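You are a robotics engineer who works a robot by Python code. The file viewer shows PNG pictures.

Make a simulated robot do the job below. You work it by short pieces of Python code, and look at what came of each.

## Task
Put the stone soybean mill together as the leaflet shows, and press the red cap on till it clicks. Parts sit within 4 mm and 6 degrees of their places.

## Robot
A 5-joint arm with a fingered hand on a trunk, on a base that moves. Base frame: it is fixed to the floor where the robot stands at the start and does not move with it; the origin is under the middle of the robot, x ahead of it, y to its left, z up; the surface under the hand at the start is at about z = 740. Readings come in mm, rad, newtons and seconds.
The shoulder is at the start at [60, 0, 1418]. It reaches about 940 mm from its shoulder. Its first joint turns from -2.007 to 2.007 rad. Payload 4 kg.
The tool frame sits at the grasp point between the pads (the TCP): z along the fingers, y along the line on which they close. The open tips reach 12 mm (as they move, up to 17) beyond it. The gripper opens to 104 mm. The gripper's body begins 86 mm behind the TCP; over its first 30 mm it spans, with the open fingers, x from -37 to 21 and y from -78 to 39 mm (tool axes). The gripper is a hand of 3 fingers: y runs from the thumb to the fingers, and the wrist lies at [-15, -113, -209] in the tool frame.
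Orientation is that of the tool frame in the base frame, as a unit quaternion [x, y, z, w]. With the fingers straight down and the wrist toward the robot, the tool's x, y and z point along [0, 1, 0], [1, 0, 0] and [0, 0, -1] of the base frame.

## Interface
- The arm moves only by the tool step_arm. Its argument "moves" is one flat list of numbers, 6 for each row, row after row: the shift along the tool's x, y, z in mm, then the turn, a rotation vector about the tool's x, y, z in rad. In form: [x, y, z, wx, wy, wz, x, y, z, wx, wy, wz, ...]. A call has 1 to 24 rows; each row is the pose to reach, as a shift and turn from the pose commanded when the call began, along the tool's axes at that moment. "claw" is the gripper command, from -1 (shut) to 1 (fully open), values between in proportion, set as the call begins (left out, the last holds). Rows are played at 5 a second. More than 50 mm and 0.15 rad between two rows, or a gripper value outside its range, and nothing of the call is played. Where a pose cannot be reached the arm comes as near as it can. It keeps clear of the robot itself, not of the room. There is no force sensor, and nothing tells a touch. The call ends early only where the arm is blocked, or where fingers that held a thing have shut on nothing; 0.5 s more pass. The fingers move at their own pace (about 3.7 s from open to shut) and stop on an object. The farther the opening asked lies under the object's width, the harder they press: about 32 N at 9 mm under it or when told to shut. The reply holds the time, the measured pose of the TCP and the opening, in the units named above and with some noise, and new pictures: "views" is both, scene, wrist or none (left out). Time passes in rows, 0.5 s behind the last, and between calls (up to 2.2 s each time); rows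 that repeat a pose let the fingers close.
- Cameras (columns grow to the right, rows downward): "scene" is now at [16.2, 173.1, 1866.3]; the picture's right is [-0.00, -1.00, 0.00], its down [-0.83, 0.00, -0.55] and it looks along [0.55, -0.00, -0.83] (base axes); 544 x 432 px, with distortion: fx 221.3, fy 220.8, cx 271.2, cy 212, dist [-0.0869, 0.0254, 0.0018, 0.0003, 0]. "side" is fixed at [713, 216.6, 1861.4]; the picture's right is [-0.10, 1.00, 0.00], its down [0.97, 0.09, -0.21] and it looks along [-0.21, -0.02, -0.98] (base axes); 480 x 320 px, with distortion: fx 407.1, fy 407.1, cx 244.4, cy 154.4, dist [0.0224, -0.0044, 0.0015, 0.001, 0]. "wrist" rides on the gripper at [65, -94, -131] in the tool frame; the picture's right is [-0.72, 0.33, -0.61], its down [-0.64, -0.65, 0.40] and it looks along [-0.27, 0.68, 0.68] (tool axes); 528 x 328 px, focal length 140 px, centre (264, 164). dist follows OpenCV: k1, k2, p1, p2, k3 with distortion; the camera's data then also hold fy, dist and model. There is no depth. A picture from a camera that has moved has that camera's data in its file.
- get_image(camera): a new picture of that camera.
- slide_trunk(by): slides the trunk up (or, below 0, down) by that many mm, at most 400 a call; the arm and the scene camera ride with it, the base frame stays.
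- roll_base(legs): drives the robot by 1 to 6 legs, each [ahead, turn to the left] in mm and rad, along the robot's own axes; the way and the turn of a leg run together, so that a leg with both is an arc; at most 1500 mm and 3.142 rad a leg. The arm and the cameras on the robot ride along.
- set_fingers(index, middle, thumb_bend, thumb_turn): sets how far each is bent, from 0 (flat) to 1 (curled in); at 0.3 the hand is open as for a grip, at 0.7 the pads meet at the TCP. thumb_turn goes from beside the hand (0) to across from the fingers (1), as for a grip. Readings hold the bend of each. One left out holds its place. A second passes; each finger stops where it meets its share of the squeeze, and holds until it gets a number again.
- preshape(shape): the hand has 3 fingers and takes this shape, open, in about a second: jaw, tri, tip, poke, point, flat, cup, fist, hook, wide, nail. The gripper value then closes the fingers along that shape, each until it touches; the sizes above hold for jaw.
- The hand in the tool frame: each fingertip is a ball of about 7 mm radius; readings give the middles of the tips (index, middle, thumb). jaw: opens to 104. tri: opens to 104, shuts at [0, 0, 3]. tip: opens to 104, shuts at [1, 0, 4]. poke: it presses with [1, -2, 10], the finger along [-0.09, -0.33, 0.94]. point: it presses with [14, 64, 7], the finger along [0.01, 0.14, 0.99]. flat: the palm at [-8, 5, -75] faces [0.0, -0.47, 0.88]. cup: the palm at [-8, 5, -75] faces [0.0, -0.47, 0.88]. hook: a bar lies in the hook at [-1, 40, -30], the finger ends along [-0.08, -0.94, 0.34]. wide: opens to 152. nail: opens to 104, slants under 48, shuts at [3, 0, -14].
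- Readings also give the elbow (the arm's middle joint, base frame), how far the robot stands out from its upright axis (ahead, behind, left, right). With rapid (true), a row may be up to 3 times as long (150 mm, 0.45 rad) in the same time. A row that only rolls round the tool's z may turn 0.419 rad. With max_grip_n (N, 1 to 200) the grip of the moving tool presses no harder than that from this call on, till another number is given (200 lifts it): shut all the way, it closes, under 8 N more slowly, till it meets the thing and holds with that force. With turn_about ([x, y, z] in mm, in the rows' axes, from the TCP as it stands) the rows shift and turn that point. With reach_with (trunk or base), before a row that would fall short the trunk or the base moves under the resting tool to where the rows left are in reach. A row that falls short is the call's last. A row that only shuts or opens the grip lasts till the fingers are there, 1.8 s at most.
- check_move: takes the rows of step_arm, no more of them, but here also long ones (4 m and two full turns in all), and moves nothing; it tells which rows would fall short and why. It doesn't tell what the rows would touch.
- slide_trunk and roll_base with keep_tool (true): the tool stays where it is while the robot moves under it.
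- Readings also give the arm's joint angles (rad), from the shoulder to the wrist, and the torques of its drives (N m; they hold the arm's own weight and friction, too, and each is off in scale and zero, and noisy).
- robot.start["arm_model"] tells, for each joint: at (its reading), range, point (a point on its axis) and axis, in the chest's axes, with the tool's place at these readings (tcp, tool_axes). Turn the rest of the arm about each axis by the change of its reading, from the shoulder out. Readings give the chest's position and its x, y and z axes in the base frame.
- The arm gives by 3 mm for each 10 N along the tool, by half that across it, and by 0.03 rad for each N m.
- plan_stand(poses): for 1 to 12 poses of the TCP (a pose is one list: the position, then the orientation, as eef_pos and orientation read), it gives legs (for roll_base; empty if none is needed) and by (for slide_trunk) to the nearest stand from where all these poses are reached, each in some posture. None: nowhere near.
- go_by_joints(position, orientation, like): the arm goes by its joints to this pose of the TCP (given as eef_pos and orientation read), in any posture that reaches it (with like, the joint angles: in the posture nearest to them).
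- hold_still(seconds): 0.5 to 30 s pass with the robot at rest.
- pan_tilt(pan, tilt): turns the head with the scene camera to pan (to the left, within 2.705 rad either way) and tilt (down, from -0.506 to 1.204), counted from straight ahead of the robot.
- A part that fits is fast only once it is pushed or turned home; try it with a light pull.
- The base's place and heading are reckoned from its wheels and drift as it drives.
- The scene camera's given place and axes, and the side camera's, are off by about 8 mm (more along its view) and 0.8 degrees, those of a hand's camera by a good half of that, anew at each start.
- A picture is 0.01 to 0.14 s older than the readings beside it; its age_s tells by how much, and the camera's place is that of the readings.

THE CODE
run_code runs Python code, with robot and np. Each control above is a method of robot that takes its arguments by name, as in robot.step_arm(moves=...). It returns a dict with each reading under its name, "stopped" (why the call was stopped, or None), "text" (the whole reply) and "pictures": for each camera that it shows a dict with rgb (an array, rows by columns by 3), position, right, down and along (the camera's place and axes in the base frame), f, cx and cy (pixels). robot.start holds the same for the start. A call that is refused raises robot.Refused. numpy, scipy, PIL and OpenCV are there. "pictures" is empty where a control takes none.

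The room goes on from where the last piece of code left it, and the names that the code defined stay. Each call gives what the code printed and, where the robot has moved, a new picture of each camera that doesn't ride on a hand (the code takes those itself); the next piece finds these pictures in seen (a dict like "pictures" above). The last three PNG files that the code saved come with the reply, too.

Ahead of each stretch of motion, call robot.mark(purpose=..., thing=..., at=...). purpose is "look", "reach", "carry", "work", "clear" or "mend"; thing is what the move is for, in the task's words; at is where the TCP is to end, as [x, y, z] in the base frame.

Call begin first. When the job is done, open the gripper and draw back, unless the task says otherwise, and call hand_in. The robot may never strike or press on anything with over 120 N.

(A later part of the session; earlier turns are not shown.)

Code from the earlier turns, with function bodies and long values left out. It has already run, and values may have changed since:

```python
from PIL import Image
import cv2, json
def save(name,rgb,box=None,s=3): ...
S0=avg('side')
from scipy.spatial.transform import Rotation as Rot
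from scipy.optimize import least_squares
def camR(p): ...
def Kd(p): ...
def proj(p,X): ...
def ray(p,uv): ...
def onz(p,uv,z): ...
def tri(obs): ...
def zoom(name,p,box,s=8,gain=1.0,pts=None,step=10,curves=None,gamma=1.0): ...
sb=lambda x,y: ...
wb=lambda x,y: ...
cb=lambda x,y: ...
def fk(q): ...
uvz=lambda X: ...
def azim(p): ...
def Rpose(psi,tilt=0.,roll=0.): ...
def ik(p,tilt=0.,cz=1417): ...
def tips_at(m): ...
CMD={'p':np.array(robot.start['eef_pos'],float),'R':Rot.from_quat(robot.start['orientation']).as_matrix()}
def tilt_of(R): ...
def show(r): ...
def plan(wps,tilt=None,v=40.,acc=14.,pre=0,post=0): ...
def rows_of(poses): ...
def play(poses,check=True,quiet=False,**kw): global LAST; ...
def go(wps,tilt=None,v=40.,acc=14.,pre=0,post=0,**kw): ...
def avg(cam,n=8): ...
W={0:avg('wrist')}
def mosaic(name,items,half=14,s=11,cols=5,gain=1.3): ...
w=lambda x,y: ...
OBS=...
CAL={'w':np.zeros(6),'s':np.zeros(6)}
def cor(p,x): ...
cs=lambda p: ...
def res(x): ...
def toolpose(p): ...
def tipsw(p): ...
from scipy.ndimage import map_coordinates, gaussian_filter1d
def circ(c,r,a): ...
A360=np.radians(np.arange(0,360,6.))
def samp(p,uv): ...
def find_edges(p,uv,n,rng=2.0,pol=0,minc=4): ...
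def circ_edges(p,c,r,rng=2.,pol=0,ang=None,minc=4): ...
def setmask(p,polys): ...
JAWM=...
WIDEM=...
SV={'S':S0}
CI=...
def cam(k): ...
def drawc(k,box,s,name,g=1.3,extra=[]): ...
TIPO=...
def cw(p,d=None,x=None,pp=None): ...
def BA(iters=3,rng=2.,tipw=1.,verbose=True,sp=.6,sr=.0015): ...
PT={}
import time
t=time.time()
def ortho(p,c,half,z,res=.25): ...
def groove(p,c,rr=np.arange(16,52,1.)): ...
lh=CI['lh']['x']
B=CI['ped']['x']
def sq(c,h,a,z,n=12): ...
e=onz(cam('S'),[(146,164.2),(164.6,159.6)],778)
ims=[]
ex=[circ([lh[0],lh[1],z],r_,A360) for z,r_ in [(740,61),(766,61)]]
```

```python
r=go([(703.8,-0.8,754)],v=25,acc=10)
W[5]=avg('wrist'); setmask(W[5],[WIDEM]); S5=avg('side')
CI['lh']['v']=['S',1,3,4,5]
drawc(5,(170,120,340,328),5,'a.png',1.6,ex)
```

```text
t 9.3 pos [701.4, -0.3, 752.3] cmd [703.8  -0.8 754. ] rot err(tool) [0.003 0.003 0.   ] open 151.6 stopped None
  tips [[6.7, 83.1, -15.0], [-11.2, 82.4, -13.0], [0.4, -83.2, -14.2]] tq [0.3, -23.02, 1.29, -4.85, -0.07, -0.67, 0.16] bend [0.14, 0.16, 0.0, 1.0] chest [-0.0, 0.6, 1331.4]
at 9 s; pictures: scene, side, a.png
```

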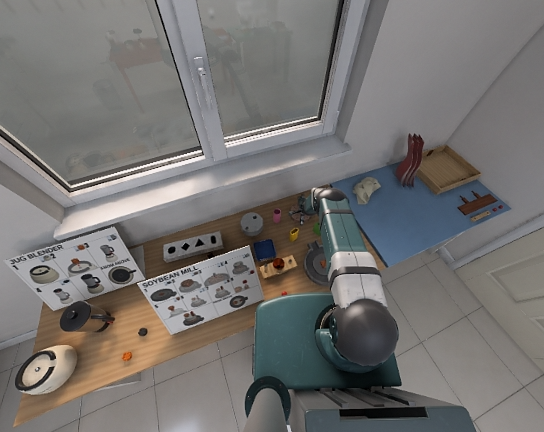

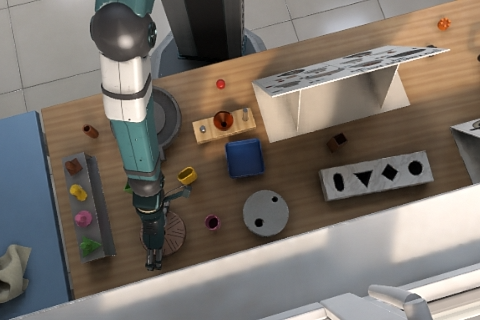

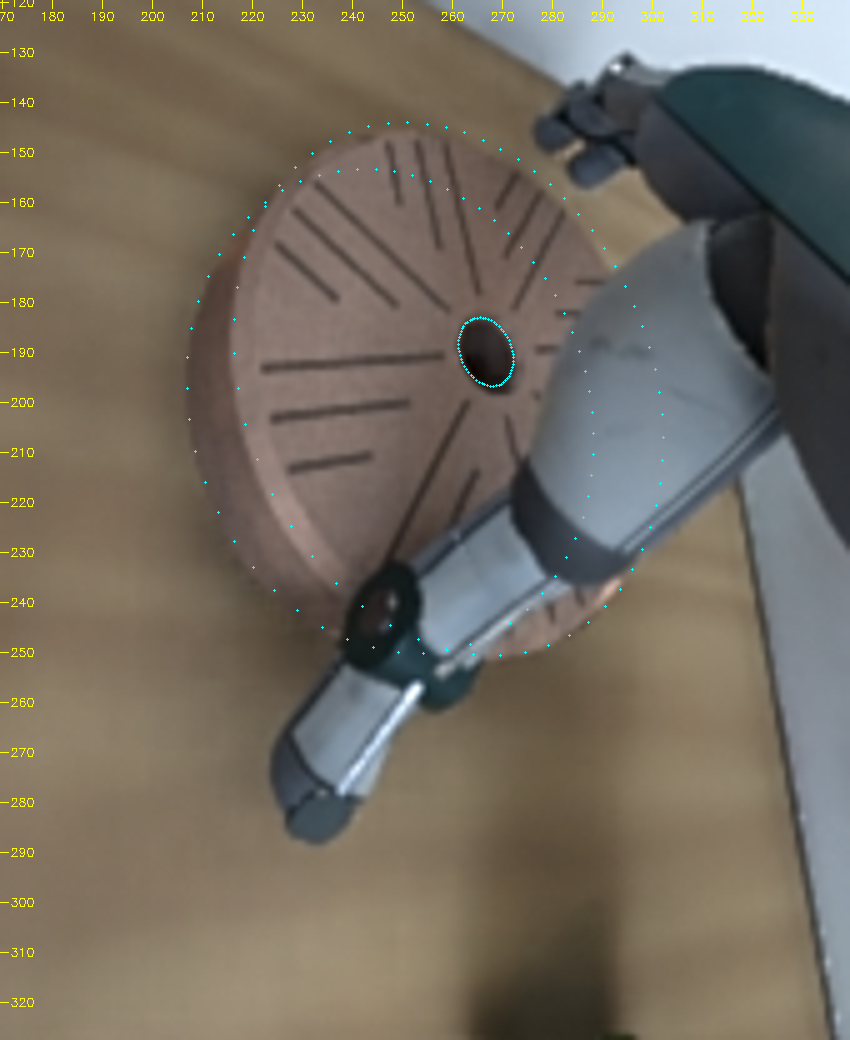

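```python
BA(2,2.,verbose=False)
t,R=toolpose(W[5]); print('tcp',t,'stone in tool',R.T@(CI['lh']['x'][:3]-t))
r=go([CMD['p']+[1,0,-2]],claw=-1,post=7)
W[6]=avg('wrist'); setmask(W[6],[WIDEM,JAWM])
drawc(6,(170,120,340,328),5,'a.png',1.6,ex)
```

```text
w [ 2.046 -2.882 -2.617 -0.001 -0.005  0.007] [0.601 0.841 1.083] s [ 3.305  3.189  1.633  0.009 -0.     0.004] pp [-0.67 -0.32]
lh [703.6  -1.  764.9   8.5] [1.4 1.1 1.9 0.3]
us [590.7 286.2 784.5   7.1] [1.7 1.1 1.7 0.3]
ub [655.  250.4 784.6  10.8] [1.8 1.  1.8 0.3]
ped [397.1 -89.2 770.5  55.2] [0.9 1.1 1.8 0.4]
rim [397.1 -89.2 776.5  89. ] [0.9 1.  1.7 0.5]
{'pink': array([666.9, 132.6, 820.7]), 'b1': array([451.3,  61.3, 760.6]), 'b3': array([334. , 199.8, 762.1]), 'b4': array([390.2, 220.6, 760.9]), 'rod': array([369.1, 188. , 838.7]), 'pin': array([412.7,  73.9, 777. ]), 'yel': array([549.4,  50.4, 822. ]), 'us_p': array([590.3, 286. , 785.2])}
tcp [702.752  -0.178 751.868] stone in tool [ -0.819   0.87  -13.028]
t 11.4 pos [703.7, -0.2, 752.0] cmd [704.8  -0.8 752. ] rot err(tool) [0.003 0.003 0.   ] open 129.8 stopped None
  tips [[5.9, 64.7, -0.1], [-11.0, 60.3, 3.6], [0.3, -81.2, -11.9]] tq [0.19, -20.83, 1.19, -4.35, -0.05, -0.4, 0.06] bend [0.27, 0.29, 0.0, 1.0] chest [-0.5, 0.7, 1331.5]
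at 11 s; pictures: scene, side, a.png
```

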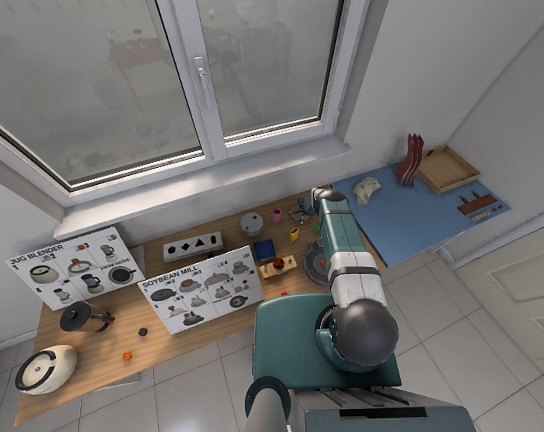

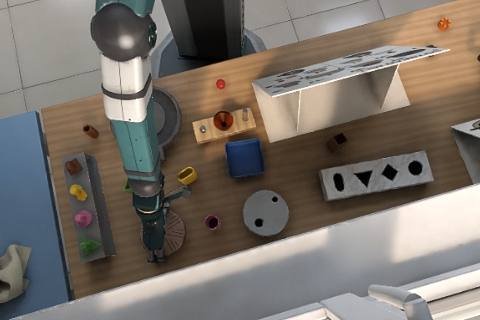

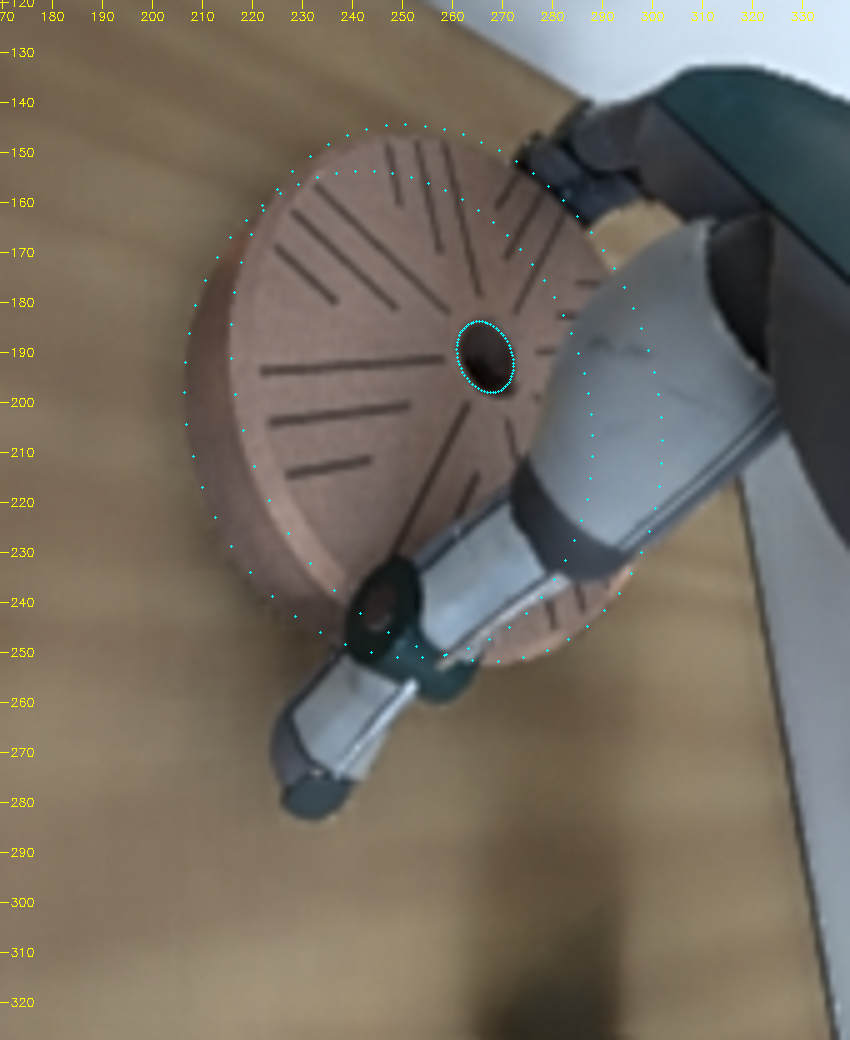

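```python
print(r['text'])
LAST=r=robot.hold_still(seconds=1.0); show(r)
W[7]=avg('wrist'); setmask(W[7],[WIDEM,JAWM]); S7=avg('side')
zoom('a.png',W[7],(190,120,340,300),6,1.7,pts=proj(cw(W[7]),tipsw(W[7])))
zoom('b.png',S7,(110,180,210,280),9,1.8,pts=proj(cs(S7),tipsw(W[7])))
```

```text
time_s: 11.4
eef_pos: [703.7, -0.2, 752.0]
orientation: [0.716, 0.698, 0.0, -0.002]
opening: 129.8
shape: wide
bend: [0.27, 0.29, 0.0, 1.0]
fingertips: [[5.9, 64.7, -0.1], [-11.0, 60.3, 3.6], [0.3, -81.2, -11.9]]
joint angles: [0.024, 1.682, 0.0, 0.972, 0.0, -0.155, 0.002]
joint torques: [0.19, -20.83, 1.19, -4.35, -0.05, -0.4, 0.06]
elbow: [391.3, -6.9, 1255.2]
joints allow a turn about the tool's z of: [0.0, 0.0]
trunk travel left (down, up): [-846.0, 144.0]
robot x, y, heading: [1.1, -4.0, -0.004]
stands out: [781.0, 286.0, 326.0, 326.0]
chest position: [-0.5, 0.7, 1331.5]
chest axes: [[1.0, 0.0, 0.0003], [0.0, 1.0, -0.0001], [-0.0003, 0.0001, 1.0]]
head pan, tilt: [-0.002, 0.988]
t 12.4 pos [703.9, -0.2, 752.2] cmd [704.8  -0.8 752. ] rot err(tool) [0.    0.003 0.   ] open 128.7 stopped None
  tips [[5.9, 64.7, -0.1], [-11.4, 60.2, 4.4], [0.0, -81.3, -12.5]] tq [0.84, -20.52, 1.43, -4.3, -0.06, -0.45, -0.03] bend [0.27, 0.3, 0.0, 1.0] chest [-0.4, 0.8, 1331.4]
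at 12 s; pictures: scene, side, a.png, b.png
```

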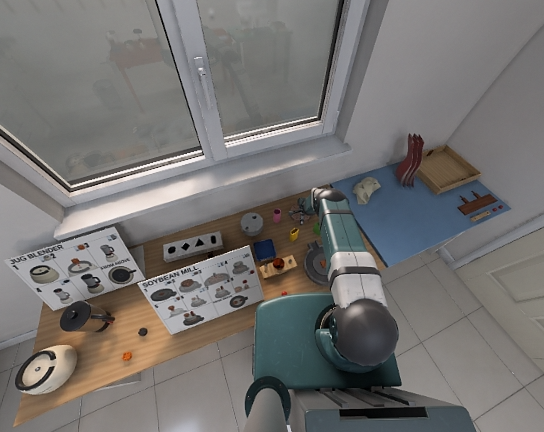

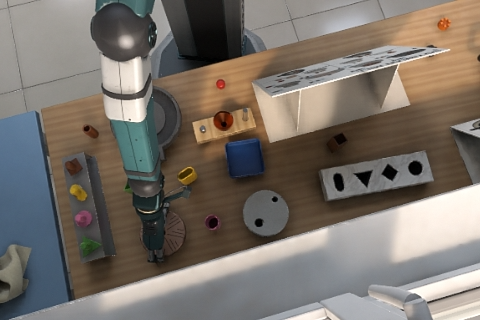

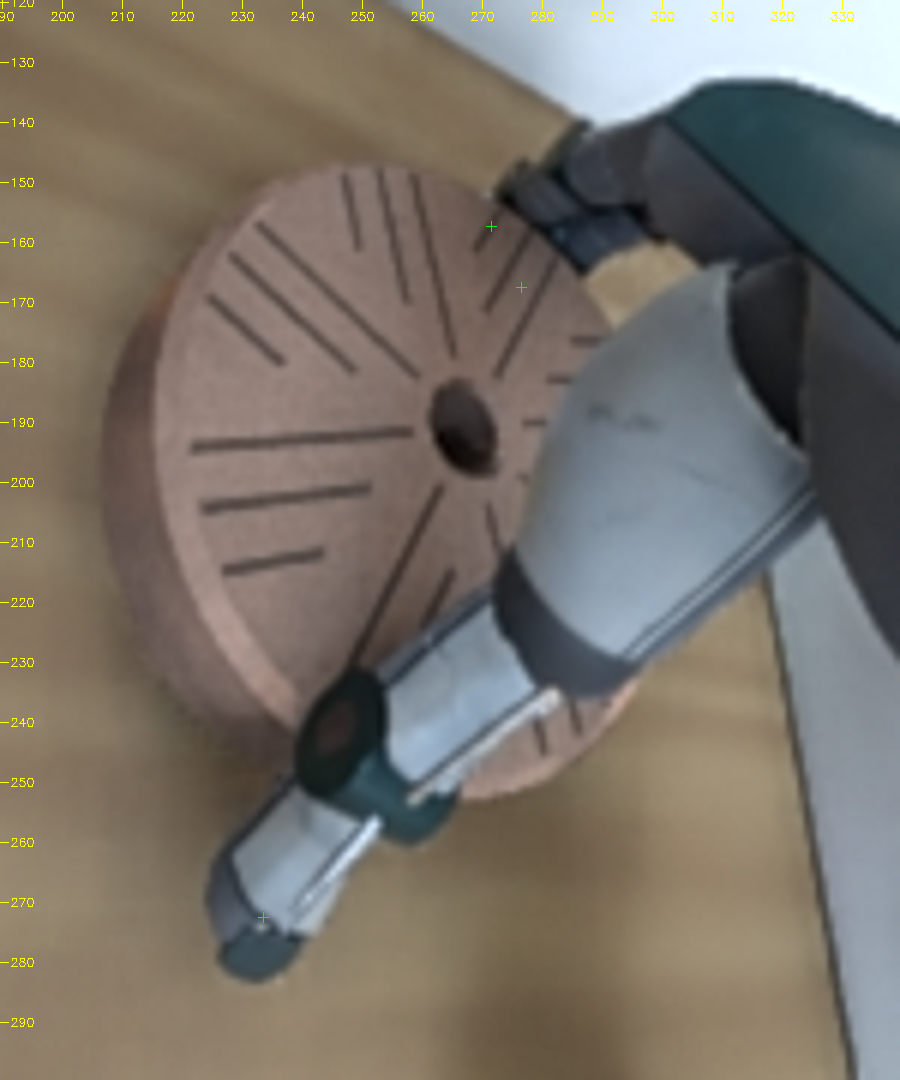

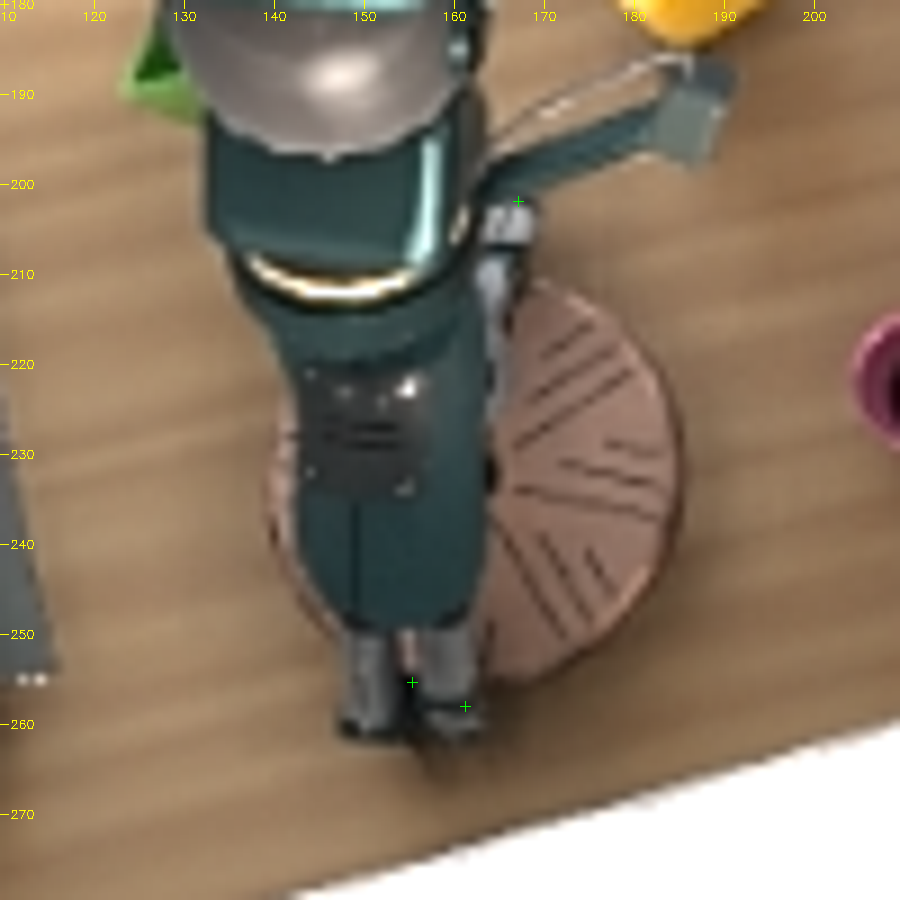

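```python
robot.mark(purpose='mend',thing='grooved lower stone',at=[691,-1,751])
r=go([CMD['p']+[-14,0,-1]],tilt=-0.05,v=2.2,acc=2,pre=2,claw=1) if False else None
ps=plan([CMD['p']+[-14,0,-1]],tilt=-0.05,v=40)
def lin(p1,t1,n,pre=0,post=0):
    p0=CMD['p'];t0=tilt_of(CMD['R']); t1=t0 if t1 is None else t1; out=[(p0,CMD['R'])]*pre
    for i in range(1,n+1):
        f=i/n; p=p0+(np.array(p1,float)-p0)*f; out.append((p,Rpose(azim(p),t0+(t1-t0)*f)))
    return out+[out[-1]]*post
r=play(lin(CMD['p']+[-14,0,-1],-0.05,6,pre=2),claw=1)
W[8]=avg('wrist'); setmask(W[8],[WIDEM])
zoom('a.png',W[8],(190,120,340,300),6,1.7,pts=proj(cw(W[8]),tipsw(W[8])))
r=play(lin(CMD['p'],None,1,post=2),claw=-1)
W[9]=avg('wrist'); setmask(W[9],[JAWM,WIDEM])
drawc(9,(190,120,340,300),6,'b.png',1.7)
```

```text
t 15.3 pos [690.1, -2.5, 749.2] cmd [690.8  -0.8 751. ] rot err(tool) [-0.002 -0.001  0.001] open 151.4 stopped None
  tips [[6.2, 82.3, -13.5], [-10.6, 83.3, -12.8], [-0.2, -82.8, -15.1]] tq [-0.07, -22.3, 1.18, -4.38, -0.06, -0.63, 0.15] bend [0.15, 0.16, 0.0, 1.0] chest [-0.0, 0.7, 1331.4]
t 17.5 pos [691.6, -1.5, 750.4] cmd [690.8  -0.8 751. ] rot err(tool) [-0.012  0.001 -0.   ] open 129.1 stopped None
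  tips [[5.6, 70.0, -7.1], [-11.8, 69.4, -2.9], [1.4, -58.9, 0.3]] tq [-1.13, -19.24, 1.24, -2.36, -0.08, 0.45, 0.12] bend [0.25, 0.25, 0.03, 1.0] chest [0.1, 0.5, 1331.4]
at 18 s; pictures: scene, side, a.png, b.png
```

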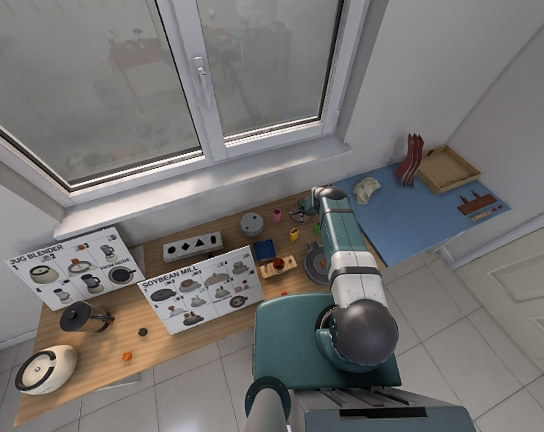

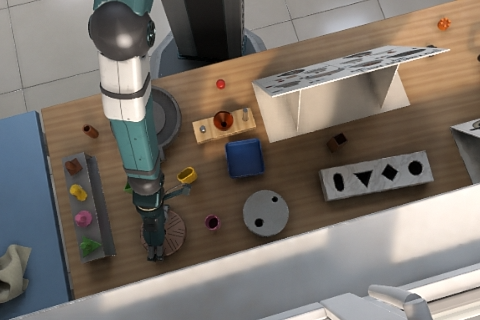

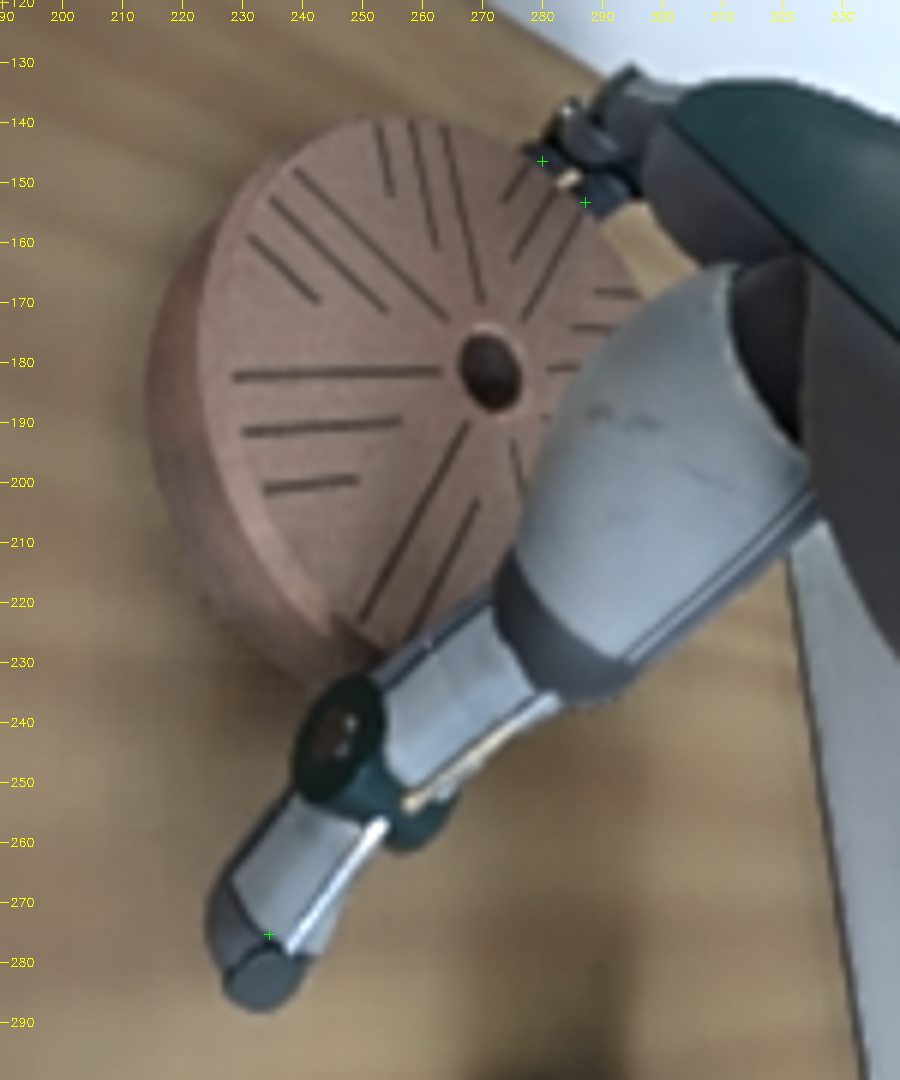

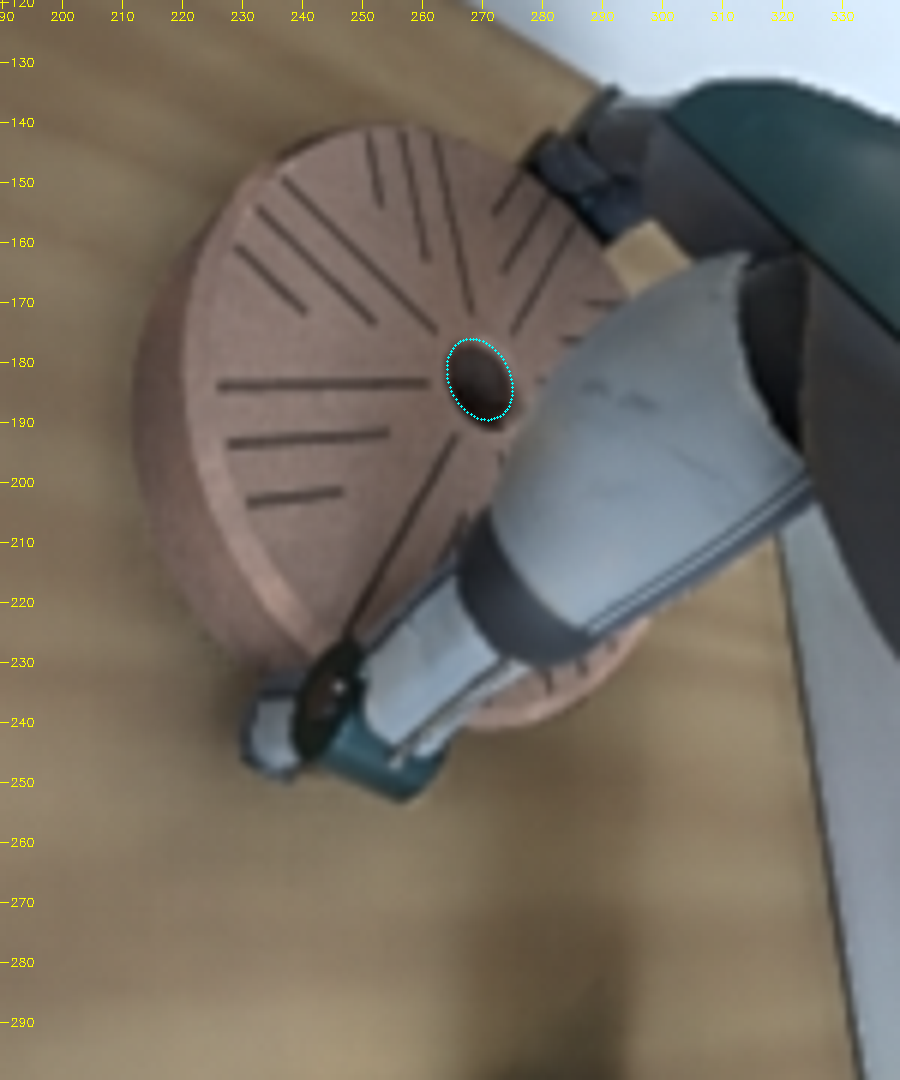

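```python
robot.mark(purpose='carry',thing='grooved lower stone',at=[386,-86,783])
r=go([CMD['p']+[0,0,30]],v=10,acc=4)
W[10]=avg('wrist'); setmask(W[10],[JAWM,WIDEM])
drawc(10,(190,120,340,300),6,'b.png',1.7)
```

```text
t 19.1 pos [690.4, -0.7, 779.0] cmd [690.8  -0.8 781. ] rot err(tool) [ 0.005  0.001 -0.   ] open 126.4 stopped None
  tips [[7.1, 68.7, -6.3], [-11.2, 67.0, -1.8], [0.8, -61.1, 0.2]] tq [0.15, -27.71, 0.97, -7.42, -0.1, -1.41, 0.14] bend [0.26, 0.26, 0.1, 0.98] chest [1.3, -0.0, 1332.7]
at 19 s; pictures: scene, side, b.png
```

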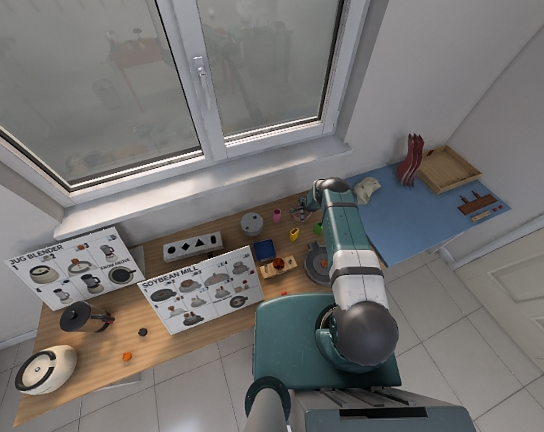

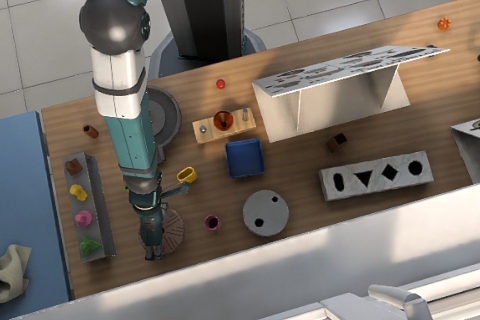

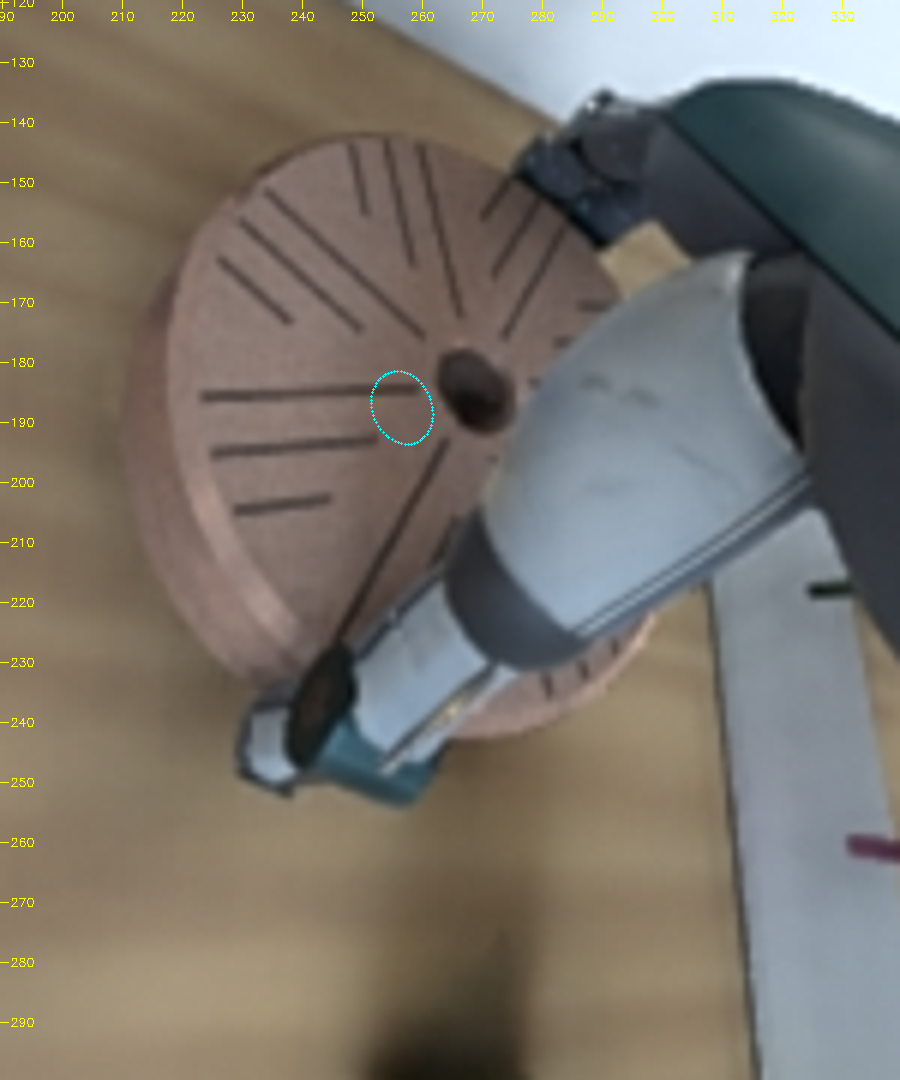

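```python
r=go([(688,-2,850),(640,-16,872),(470,-63,868),(395,-84,850),(388,-86,808)],v=30,acc=8)
W[11]=avg('wrist'); S11=avg('side')
GRIPM=[(226,238),(244,222),(262,208),(272,190),(282,170),(287,160),(272,146),(290,130),(528,130),(528,328),(400,328),(325,206),(287,232),(266,246),(258,257),(230,255)]
for k in (9,10,11): setmask(W[k],[GRIPM])
from scipy.ndimage import gaussian_filter
def hp(p,s1=.5):
    g=np.log(p['rgb'].mean(2)+5); return gaussian_filter(g,s1)-gaussian_filter(g,s1+2.)
lh=CI['lh']['x'].copy(); ZT=766.0
g=np.arange(-55,55.1,.8); GX,GY=np.meshgrid(g,g); rr=np.hypot(GX,GY); TP=np.c_[GX[(rr>13)&(rr<54)],GY[(rr>13)&(rr<54)]]; TP=np.c_[TP,0*TP[:,0]]
LC=np.array([lh[0],lh[1],ZT])
def lowpose(k,ref=5):
    p=cam(k); pr=cam(ref); ur=proj(pr,TP+LC)
    t,R=toolpose(W[k]); t9,R9=toolpose(W[9]); Q=R@R9.T
    x=np.r_[t+Q@(LC-t9),Rot.from_matrix(Q).as_rotvec()]
    if 'inhand' in CAL: x=np.r_[t+R@CAL['inhand'][0],Rot.from_matrix(R@CAL['inhand'][1]).as_rotvec()]
    m=lambda q,uv:q['mask'][uv[:,1].round().astype(int),uv[:,0].round().astype(int)]==0
    for s1 in (1.8,1.,.5):
        uv=proj(p,x[:3]+Rot.from_rotvec(x[3:]).apply(TP)); ok=m(pr,ur)&m(p,uv)
        T=map_coordinates(hp(pr,s1),ur[ok].T[::-1],order=3); I=hp(p,s1)
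        f=lambda x:map_coordinates(I,proj(p,x[:3]+Rot.from_rotvec(x[3:]).apply(TP[ok])).T[::-1],order=3)-T
        s=least_squares(f,x,x_scale=[1,1,1,.02,.02,.02],loss='soft_l1',f_scale=.02); x=s.x
    CAL['inhand']=(R.T@(x[:3]-t),R.T@Rot.from_rotvec(x[3:]).as_matrix())
    print(k,'top',x[:3].round(1),'rot deg',np.degrees(x[3:]).round(1),'bottom',(x[:3]+Rot.from_rotvec(x[3:]).apply([0,0,-28])).round(1),'fit',(s.fun.std()/T.std()).round(2),'in hand',CAL['inhand'][0].round(1)); return x
for k in (9,10,11): x=lowpose(k)
drawc(11,(170,110,340,300),6,'a.png',1.5)
zoom('b.png',S11,(90,60,200,175),8,1.3)
```

```text
t 23.2 pos [386.6, -86.1, 805.2] cmd [388. -86. 808.] rot err(tool) [ 0.004 -0.003 -0.003] open 125.6 stopped None
  tips [[6.0, 67.8, -5.6], [-11.2, 67.0, -1.8], [0.6, -60.5, 0.3]] tq [0.23, -20.01, 1.5, 1.43, -0.05, -1.54, 0.11] bend [0.26, 0.26, 0.14, 0.98] chest [0.9, -0.1, 1332.7]
9 top [701.6  -0.6 767.3] rot deg [-0.2  0.2 -0.8] bottom [701.5  -0.7 739.3] fit 0.25 in hand [  0.6   9.2 -16.5]
10 top [698.5   0.1 795.5] rot deg [-3.1  1.7 -0.4] bottom [697.7  -1.4 767.5] fit 0.23 in hand [  1.5   7.9 -15.3]
11 top [395.7 -87.3 821.1] rot deg [ -2.8   2.5 -16.2] bottom [394.3 -88.5 793.1] fit 0.27 in hand [  1.4   7.8 -15. ]
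at 23 s; pictures: scene, side, a.png, b.png
```

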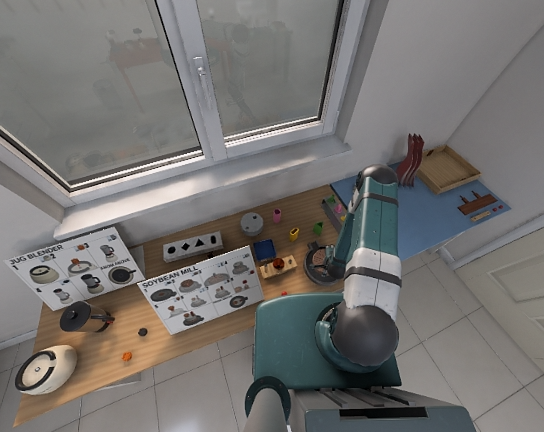

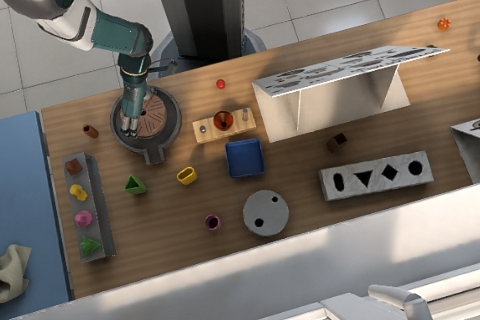

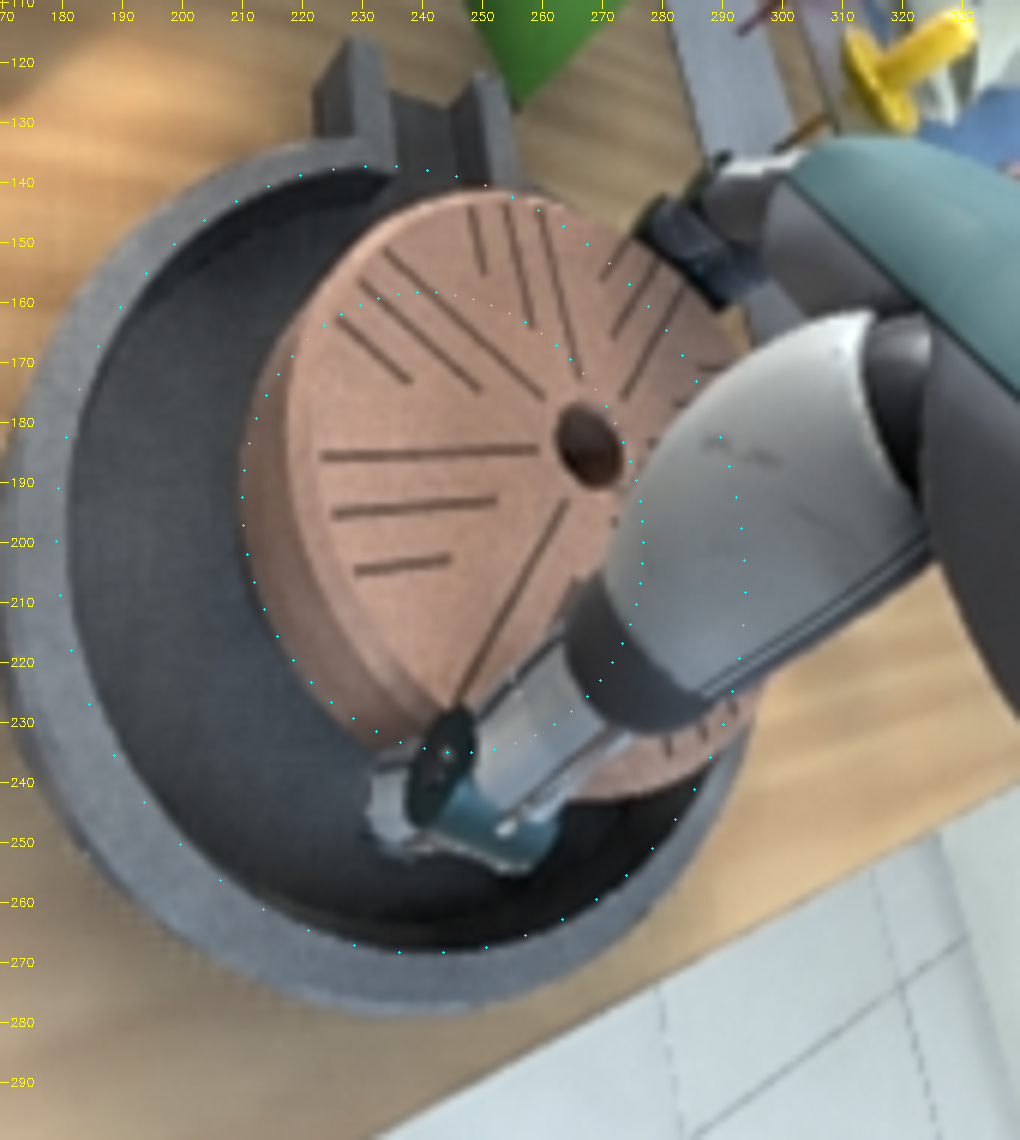

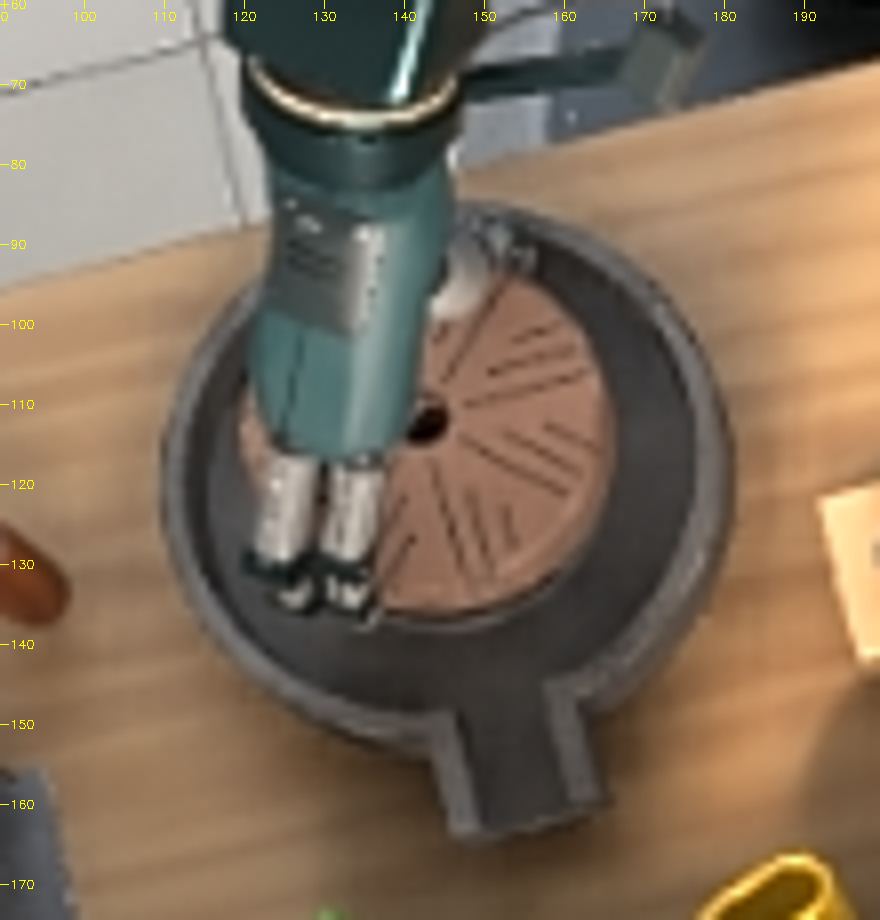

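```python
setmask(W[11],[GRIPM]); CI['rim']['v']=['S',0,1,3,11]; CI['rim']['ang']={11:np.arange(42,225,3.)}
BA(2,2.5,verbose=True)
x=lowpose(11); print('basin',CI['rim']['x'])
pS=cs(S11); Q=Rot.from_rotvec(x[3:])
zoom('b.png',S11,(110,80,180,150),12,1.3,curves=[proj(pS,x[:3]+Q.apply(circ([0,0,0],r_,A360))) for r_ in (8.5,57.5)]+[proj(pS,x[:3]+Q.apply(circ([0,0,-27],60.5,A360)))])
drawc(11,(160,110,340,300),6,'a.png',1.5,[x[:3]+Q.apply(circ([0,0,z],r_,A360)) for z,r_ in [(0,57.5),(-27,60.5)]])
```

```text
lh S 60 mean -0.01 sd 0.21;    lh 1 60 mean 0.49 sd 0.15;    lh 3 60 mean 0.40 sd 0.17;    lh 4 60 mean 0.18 sd 0.19;    lh 5 51 mean 0.08 sd 0.36;    us S 60 mean -0.10 sd 0.22;    us 1 60 mean 0.10 sd 0.13;    us 2 60 mean 0.20 sd 0.13;    us 3 60 mean 0.10 sd 0.16;    ub S 60 mean -0.10 sd 0.32;    ub 0 35 mean 0.12 sd 0.16;    ub 1 60 mean 0.00 sd 0.20;    ub 2 60 mean 0.30 sd 0.13;    ub 3 60 mean -0.00 sd 0.23;    ped S 60 mean 0.00 sd 0.16;    ped 1 45 mean -0.02 sd 0.14;    ped 3 39 mean -0.10 sd 0.21;    rim S 56 mean -0.06 sd 0.12;    rim 0 14 mean -0.11 sd 0.24;    rim 1 46 mean 0.06 sd 0.24;    rim 3 36 mean 0.15 sd 0.26;    rim 11 61 mean -0.01 sd 0.12;tip 4 0 [-0.023 -0.361];tip 4 1 [-0.054  0.424];tip 4 2 [ 0.459 -2.47 ];tip 3 2 [ 0.21  -1.246];tip 0 0 [-0.064  0.492];tip 0 1 [0.082 0.814];tip 0 2 [ 0.709 -1.141];
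w [ 1.828 -2.853 -2.938 -0.001 -0.005  0.005] [0.586 0.795 1.138] s [ 3.591  2.912  1.783  0.01  -0.001  0.002] pp [-0.8   -0.355]
0 [-0.416 -0.848 -0.185 -0.001  0.    -0.001] eef-camtcp [-0.172  0.214  1.095]
1 [-0.016  0.137  0.124  0.    -0.     0.   ] eef-camtcp [-0.3    0.365  0.318]
2 [ 0.027  0.018  0.347  0.    -0.002  0.   ] eef-camtcp [ 0.066 -0.024 -0.791]
3 [ 0.541  0.193 -0.109  0.001  0.     0.   ] eef-camtcp [ 0.106 -0.016 -0.732]
4 [-0.229 -0.508  0.042 -0.001  0.    -0.   ] eef-camtcp [-0.847 -0.589 -1.264]
5 [ 0.234  0.049  0.09  -0.    -0.     0.   ] eef-camtcp [-1.352 -0.122  0.432]
11 [-0.087  0.773 -0.283  0.001  0.     0.   ] eef-camtcp [-0.479  0.058 -1.345]
lh [703.2  -1.1 765.4   8.6] [1.4 1.1 1.8 0.3]
us [589.8 285.9 784.6   7.1] [1.7 1.1 1.7 0.3]
ub [654.1 250.2 784.7  10.8] [1.7 1.  1.7 0.3]
ped [396.9 -89.6 771.2  55.2] [0.9 1.  1.7 0.4]
rim [397.  -89.6 777.2  89. ] [0.9 1.  1.5 0.5]
{'pink': array([666.2, 132.6, 821. ]), 'b1': array([450.8,  60.9, 761.2]), 'b3': array([333.4, 199.1, 762.6]), 'b4': array([389.5, 219.9, 761.4]), 'rod': array([368.4, 187.5, 839. ]), 'pin': array([412.2,  73.4, 777.7]), 'yel': array([548.9,  50.2, 822.6]), 'us_p': array([589.3, 285.7, 785.4])}
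11 top [395.6 -86.4 820.7] rot deg [ -2.7   2.5 -16.2] bottom [394.2 -87.5 792.7] fit 0.27 in hand [  2.3   7.5 -14.6]
basin [396.967 -89.628 777.229  89.041]
at 23 s; pictures: b.png, a.png
```

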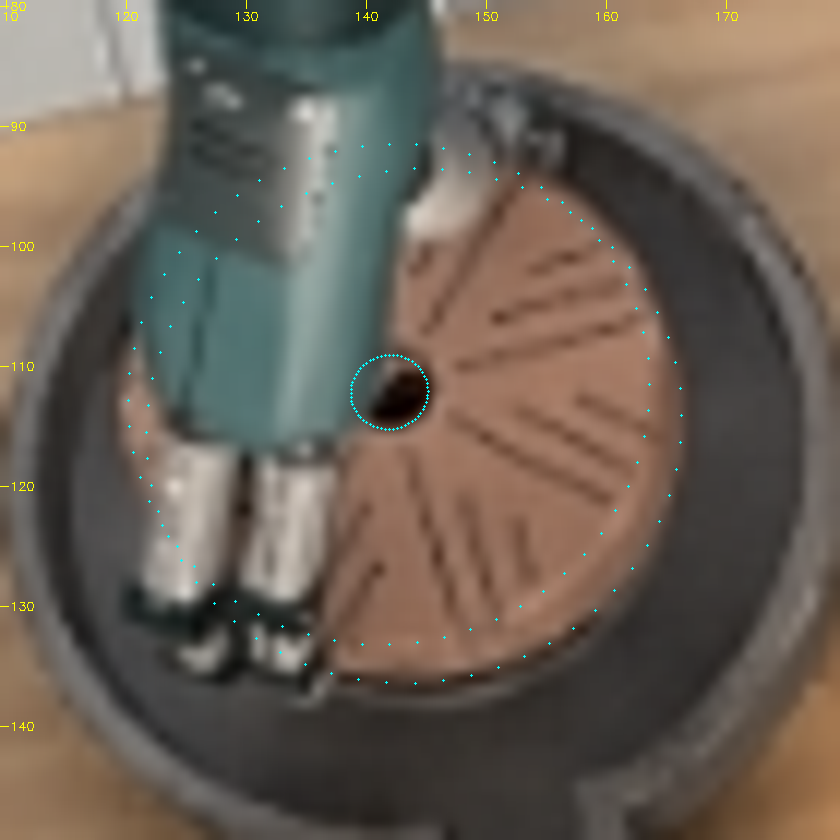

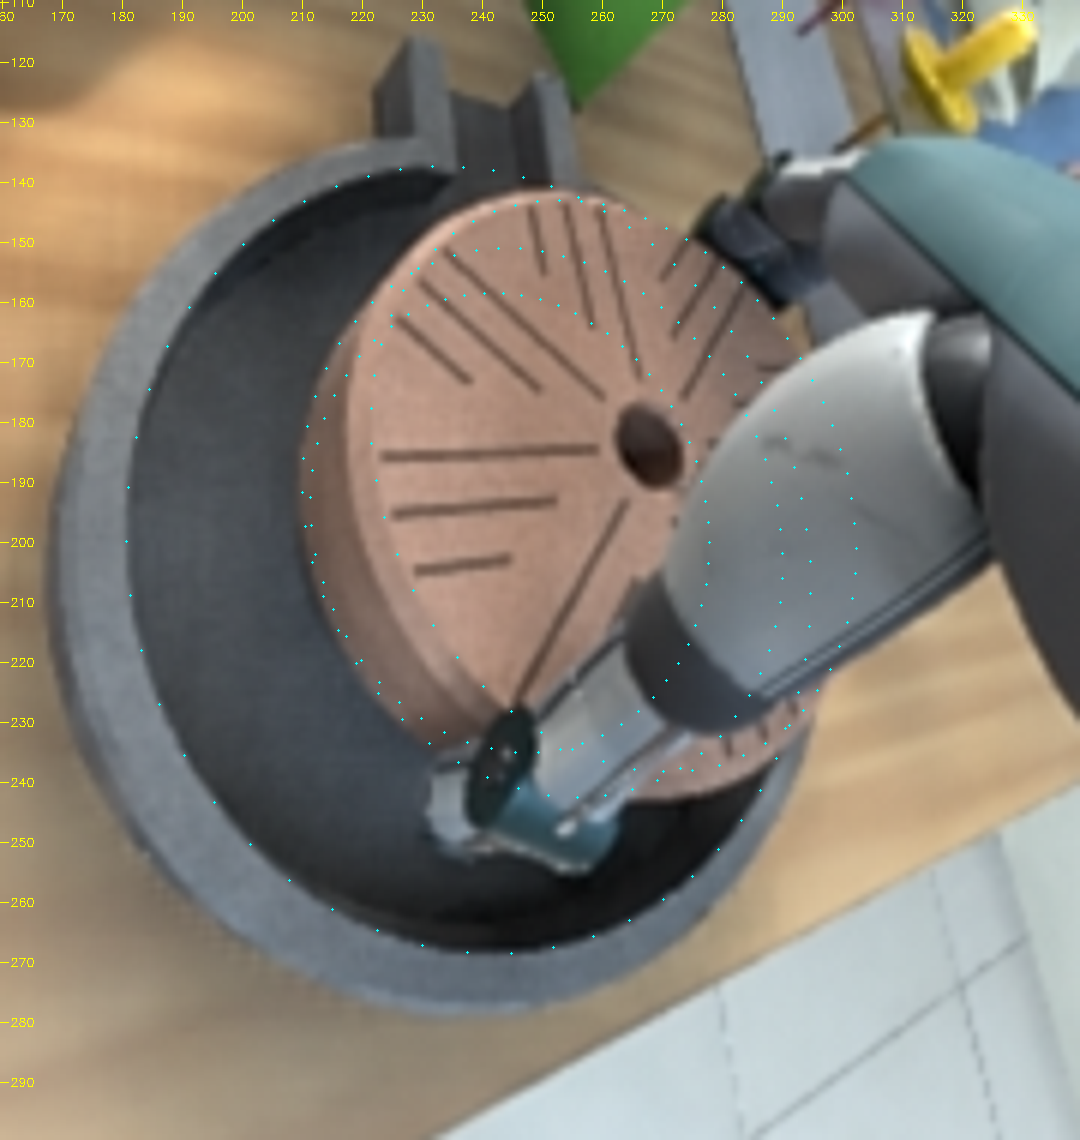

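```python
def localize(k,items,sp=.8,sr=.001,rng=2.5):
    p=W[k]; d=np.zeros(6)
    for it in range(3):
        E=[(c,)+circ_edges(cw(p,d),c[:3],c[3],rng if it==0 else 1.2,pol,ang) for c,pol,ang in items]
        f=lambda d:np.r_[np.concatenate([np.sum((proj(cw(p,d),circ(c,c[3],a))-e)*n,1)/.5 for c,a,e,n,_ in E if len(a)]),d[:3]/sp,d[3:]/sr]
        s=least_squares(f,d,loss='soft_l1',x_scale=[1,1,1,.002,.002,.002]); d=s.x
    p['dp']=d; print('loc',k,d[:3].round(2),[len(e[1]) for e in E],'rms',(s.fun[:-6].std()*.5).round(2))
RIM=lambda ang=np.arange(42,225,3.):(CI['rim']['x'],1,ang)
r=go([CMD['p']+[2.4,-1.9,-9]],tilt=-0.005,v=6,acc=4)
W[12]=avg('wrist'); setmask(W[12],[GRIPM]); localize(12,[RIM()]); x=lowpose(12)
```

```text
t 24.2 pos [390.0, -87.1, 796.1] cmd [390.4 -87.9 799. ] rot err(tool) [ 0.003 -0.001 -0.001] open 124.0 stopped None
  tips [[6.0, 67.8, -5.6], [-11.2, 67.0, -1.8], [0.9, -60.8, -0.6]] tq [-0.25, -18.83, 1.29, 0.87, -0.03, -1.64, 0.17] bend [0.26, 0.26, 0.38, 0.98] chest [0.8, -0.2, 1332.7]
loc 12 [-0.4   0.75 -0.02] [61] rms 0.13
12 top [397.2 -88.5 811.9] rot deg [ -2.9  -0.1 -16.6] bottom [397.  -90.  783.9] fit 0.27 in hand [  2.2   7.2 -14.7]
at 24 s; pictures: scene, side
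```

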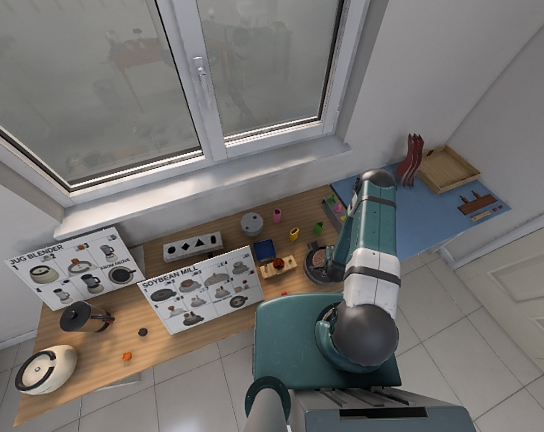

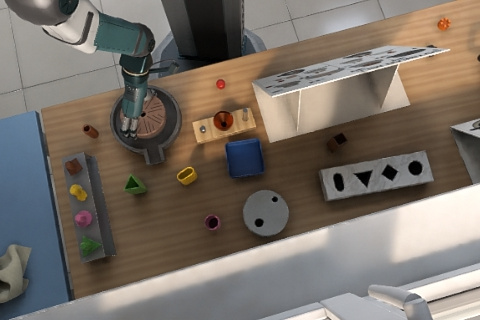

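```python
r=go([CMD['p']+[0,0,-14]],v=3,acc=3)
W[13]=avg('wrist'); setmask(W[13],[GRIPM]); localize(13,[RIM()]); x=lowpose(13)
drawc(13,(160,100,340,300),5,'a.png',1.5)
```

```text
t 25.9 pos [389.2, -88.2, 785.1] cmd [390.4 -87.9 785. ] rot err(tool) [0.008 0.002 0.003] open 124.0 stopped None
  tips [[5.3, 67.3, -6.1], [-11.8, 67.3, -2.7], [0.9, -60.8, -0.6]] tq [-1.06, -17.04, 1.12, 1.77, -0.06, -0.77, 0.15] bend [0.26, 0.26, 0.38, 0.98] chest [0.3, -0.6, 1333.9]
loc 13 [-1.52 -0.04 -1.56] [61] rms 0.14
13 top [397.1 -89.  801. ] rot deg [ -0.4  -0.1 -17.3] bottom [397.1 -89.2 773. ] fit 0.31 in hand [  0.3   6.  -14. ]
at 26 s; pictures: scene, side, a.png
```

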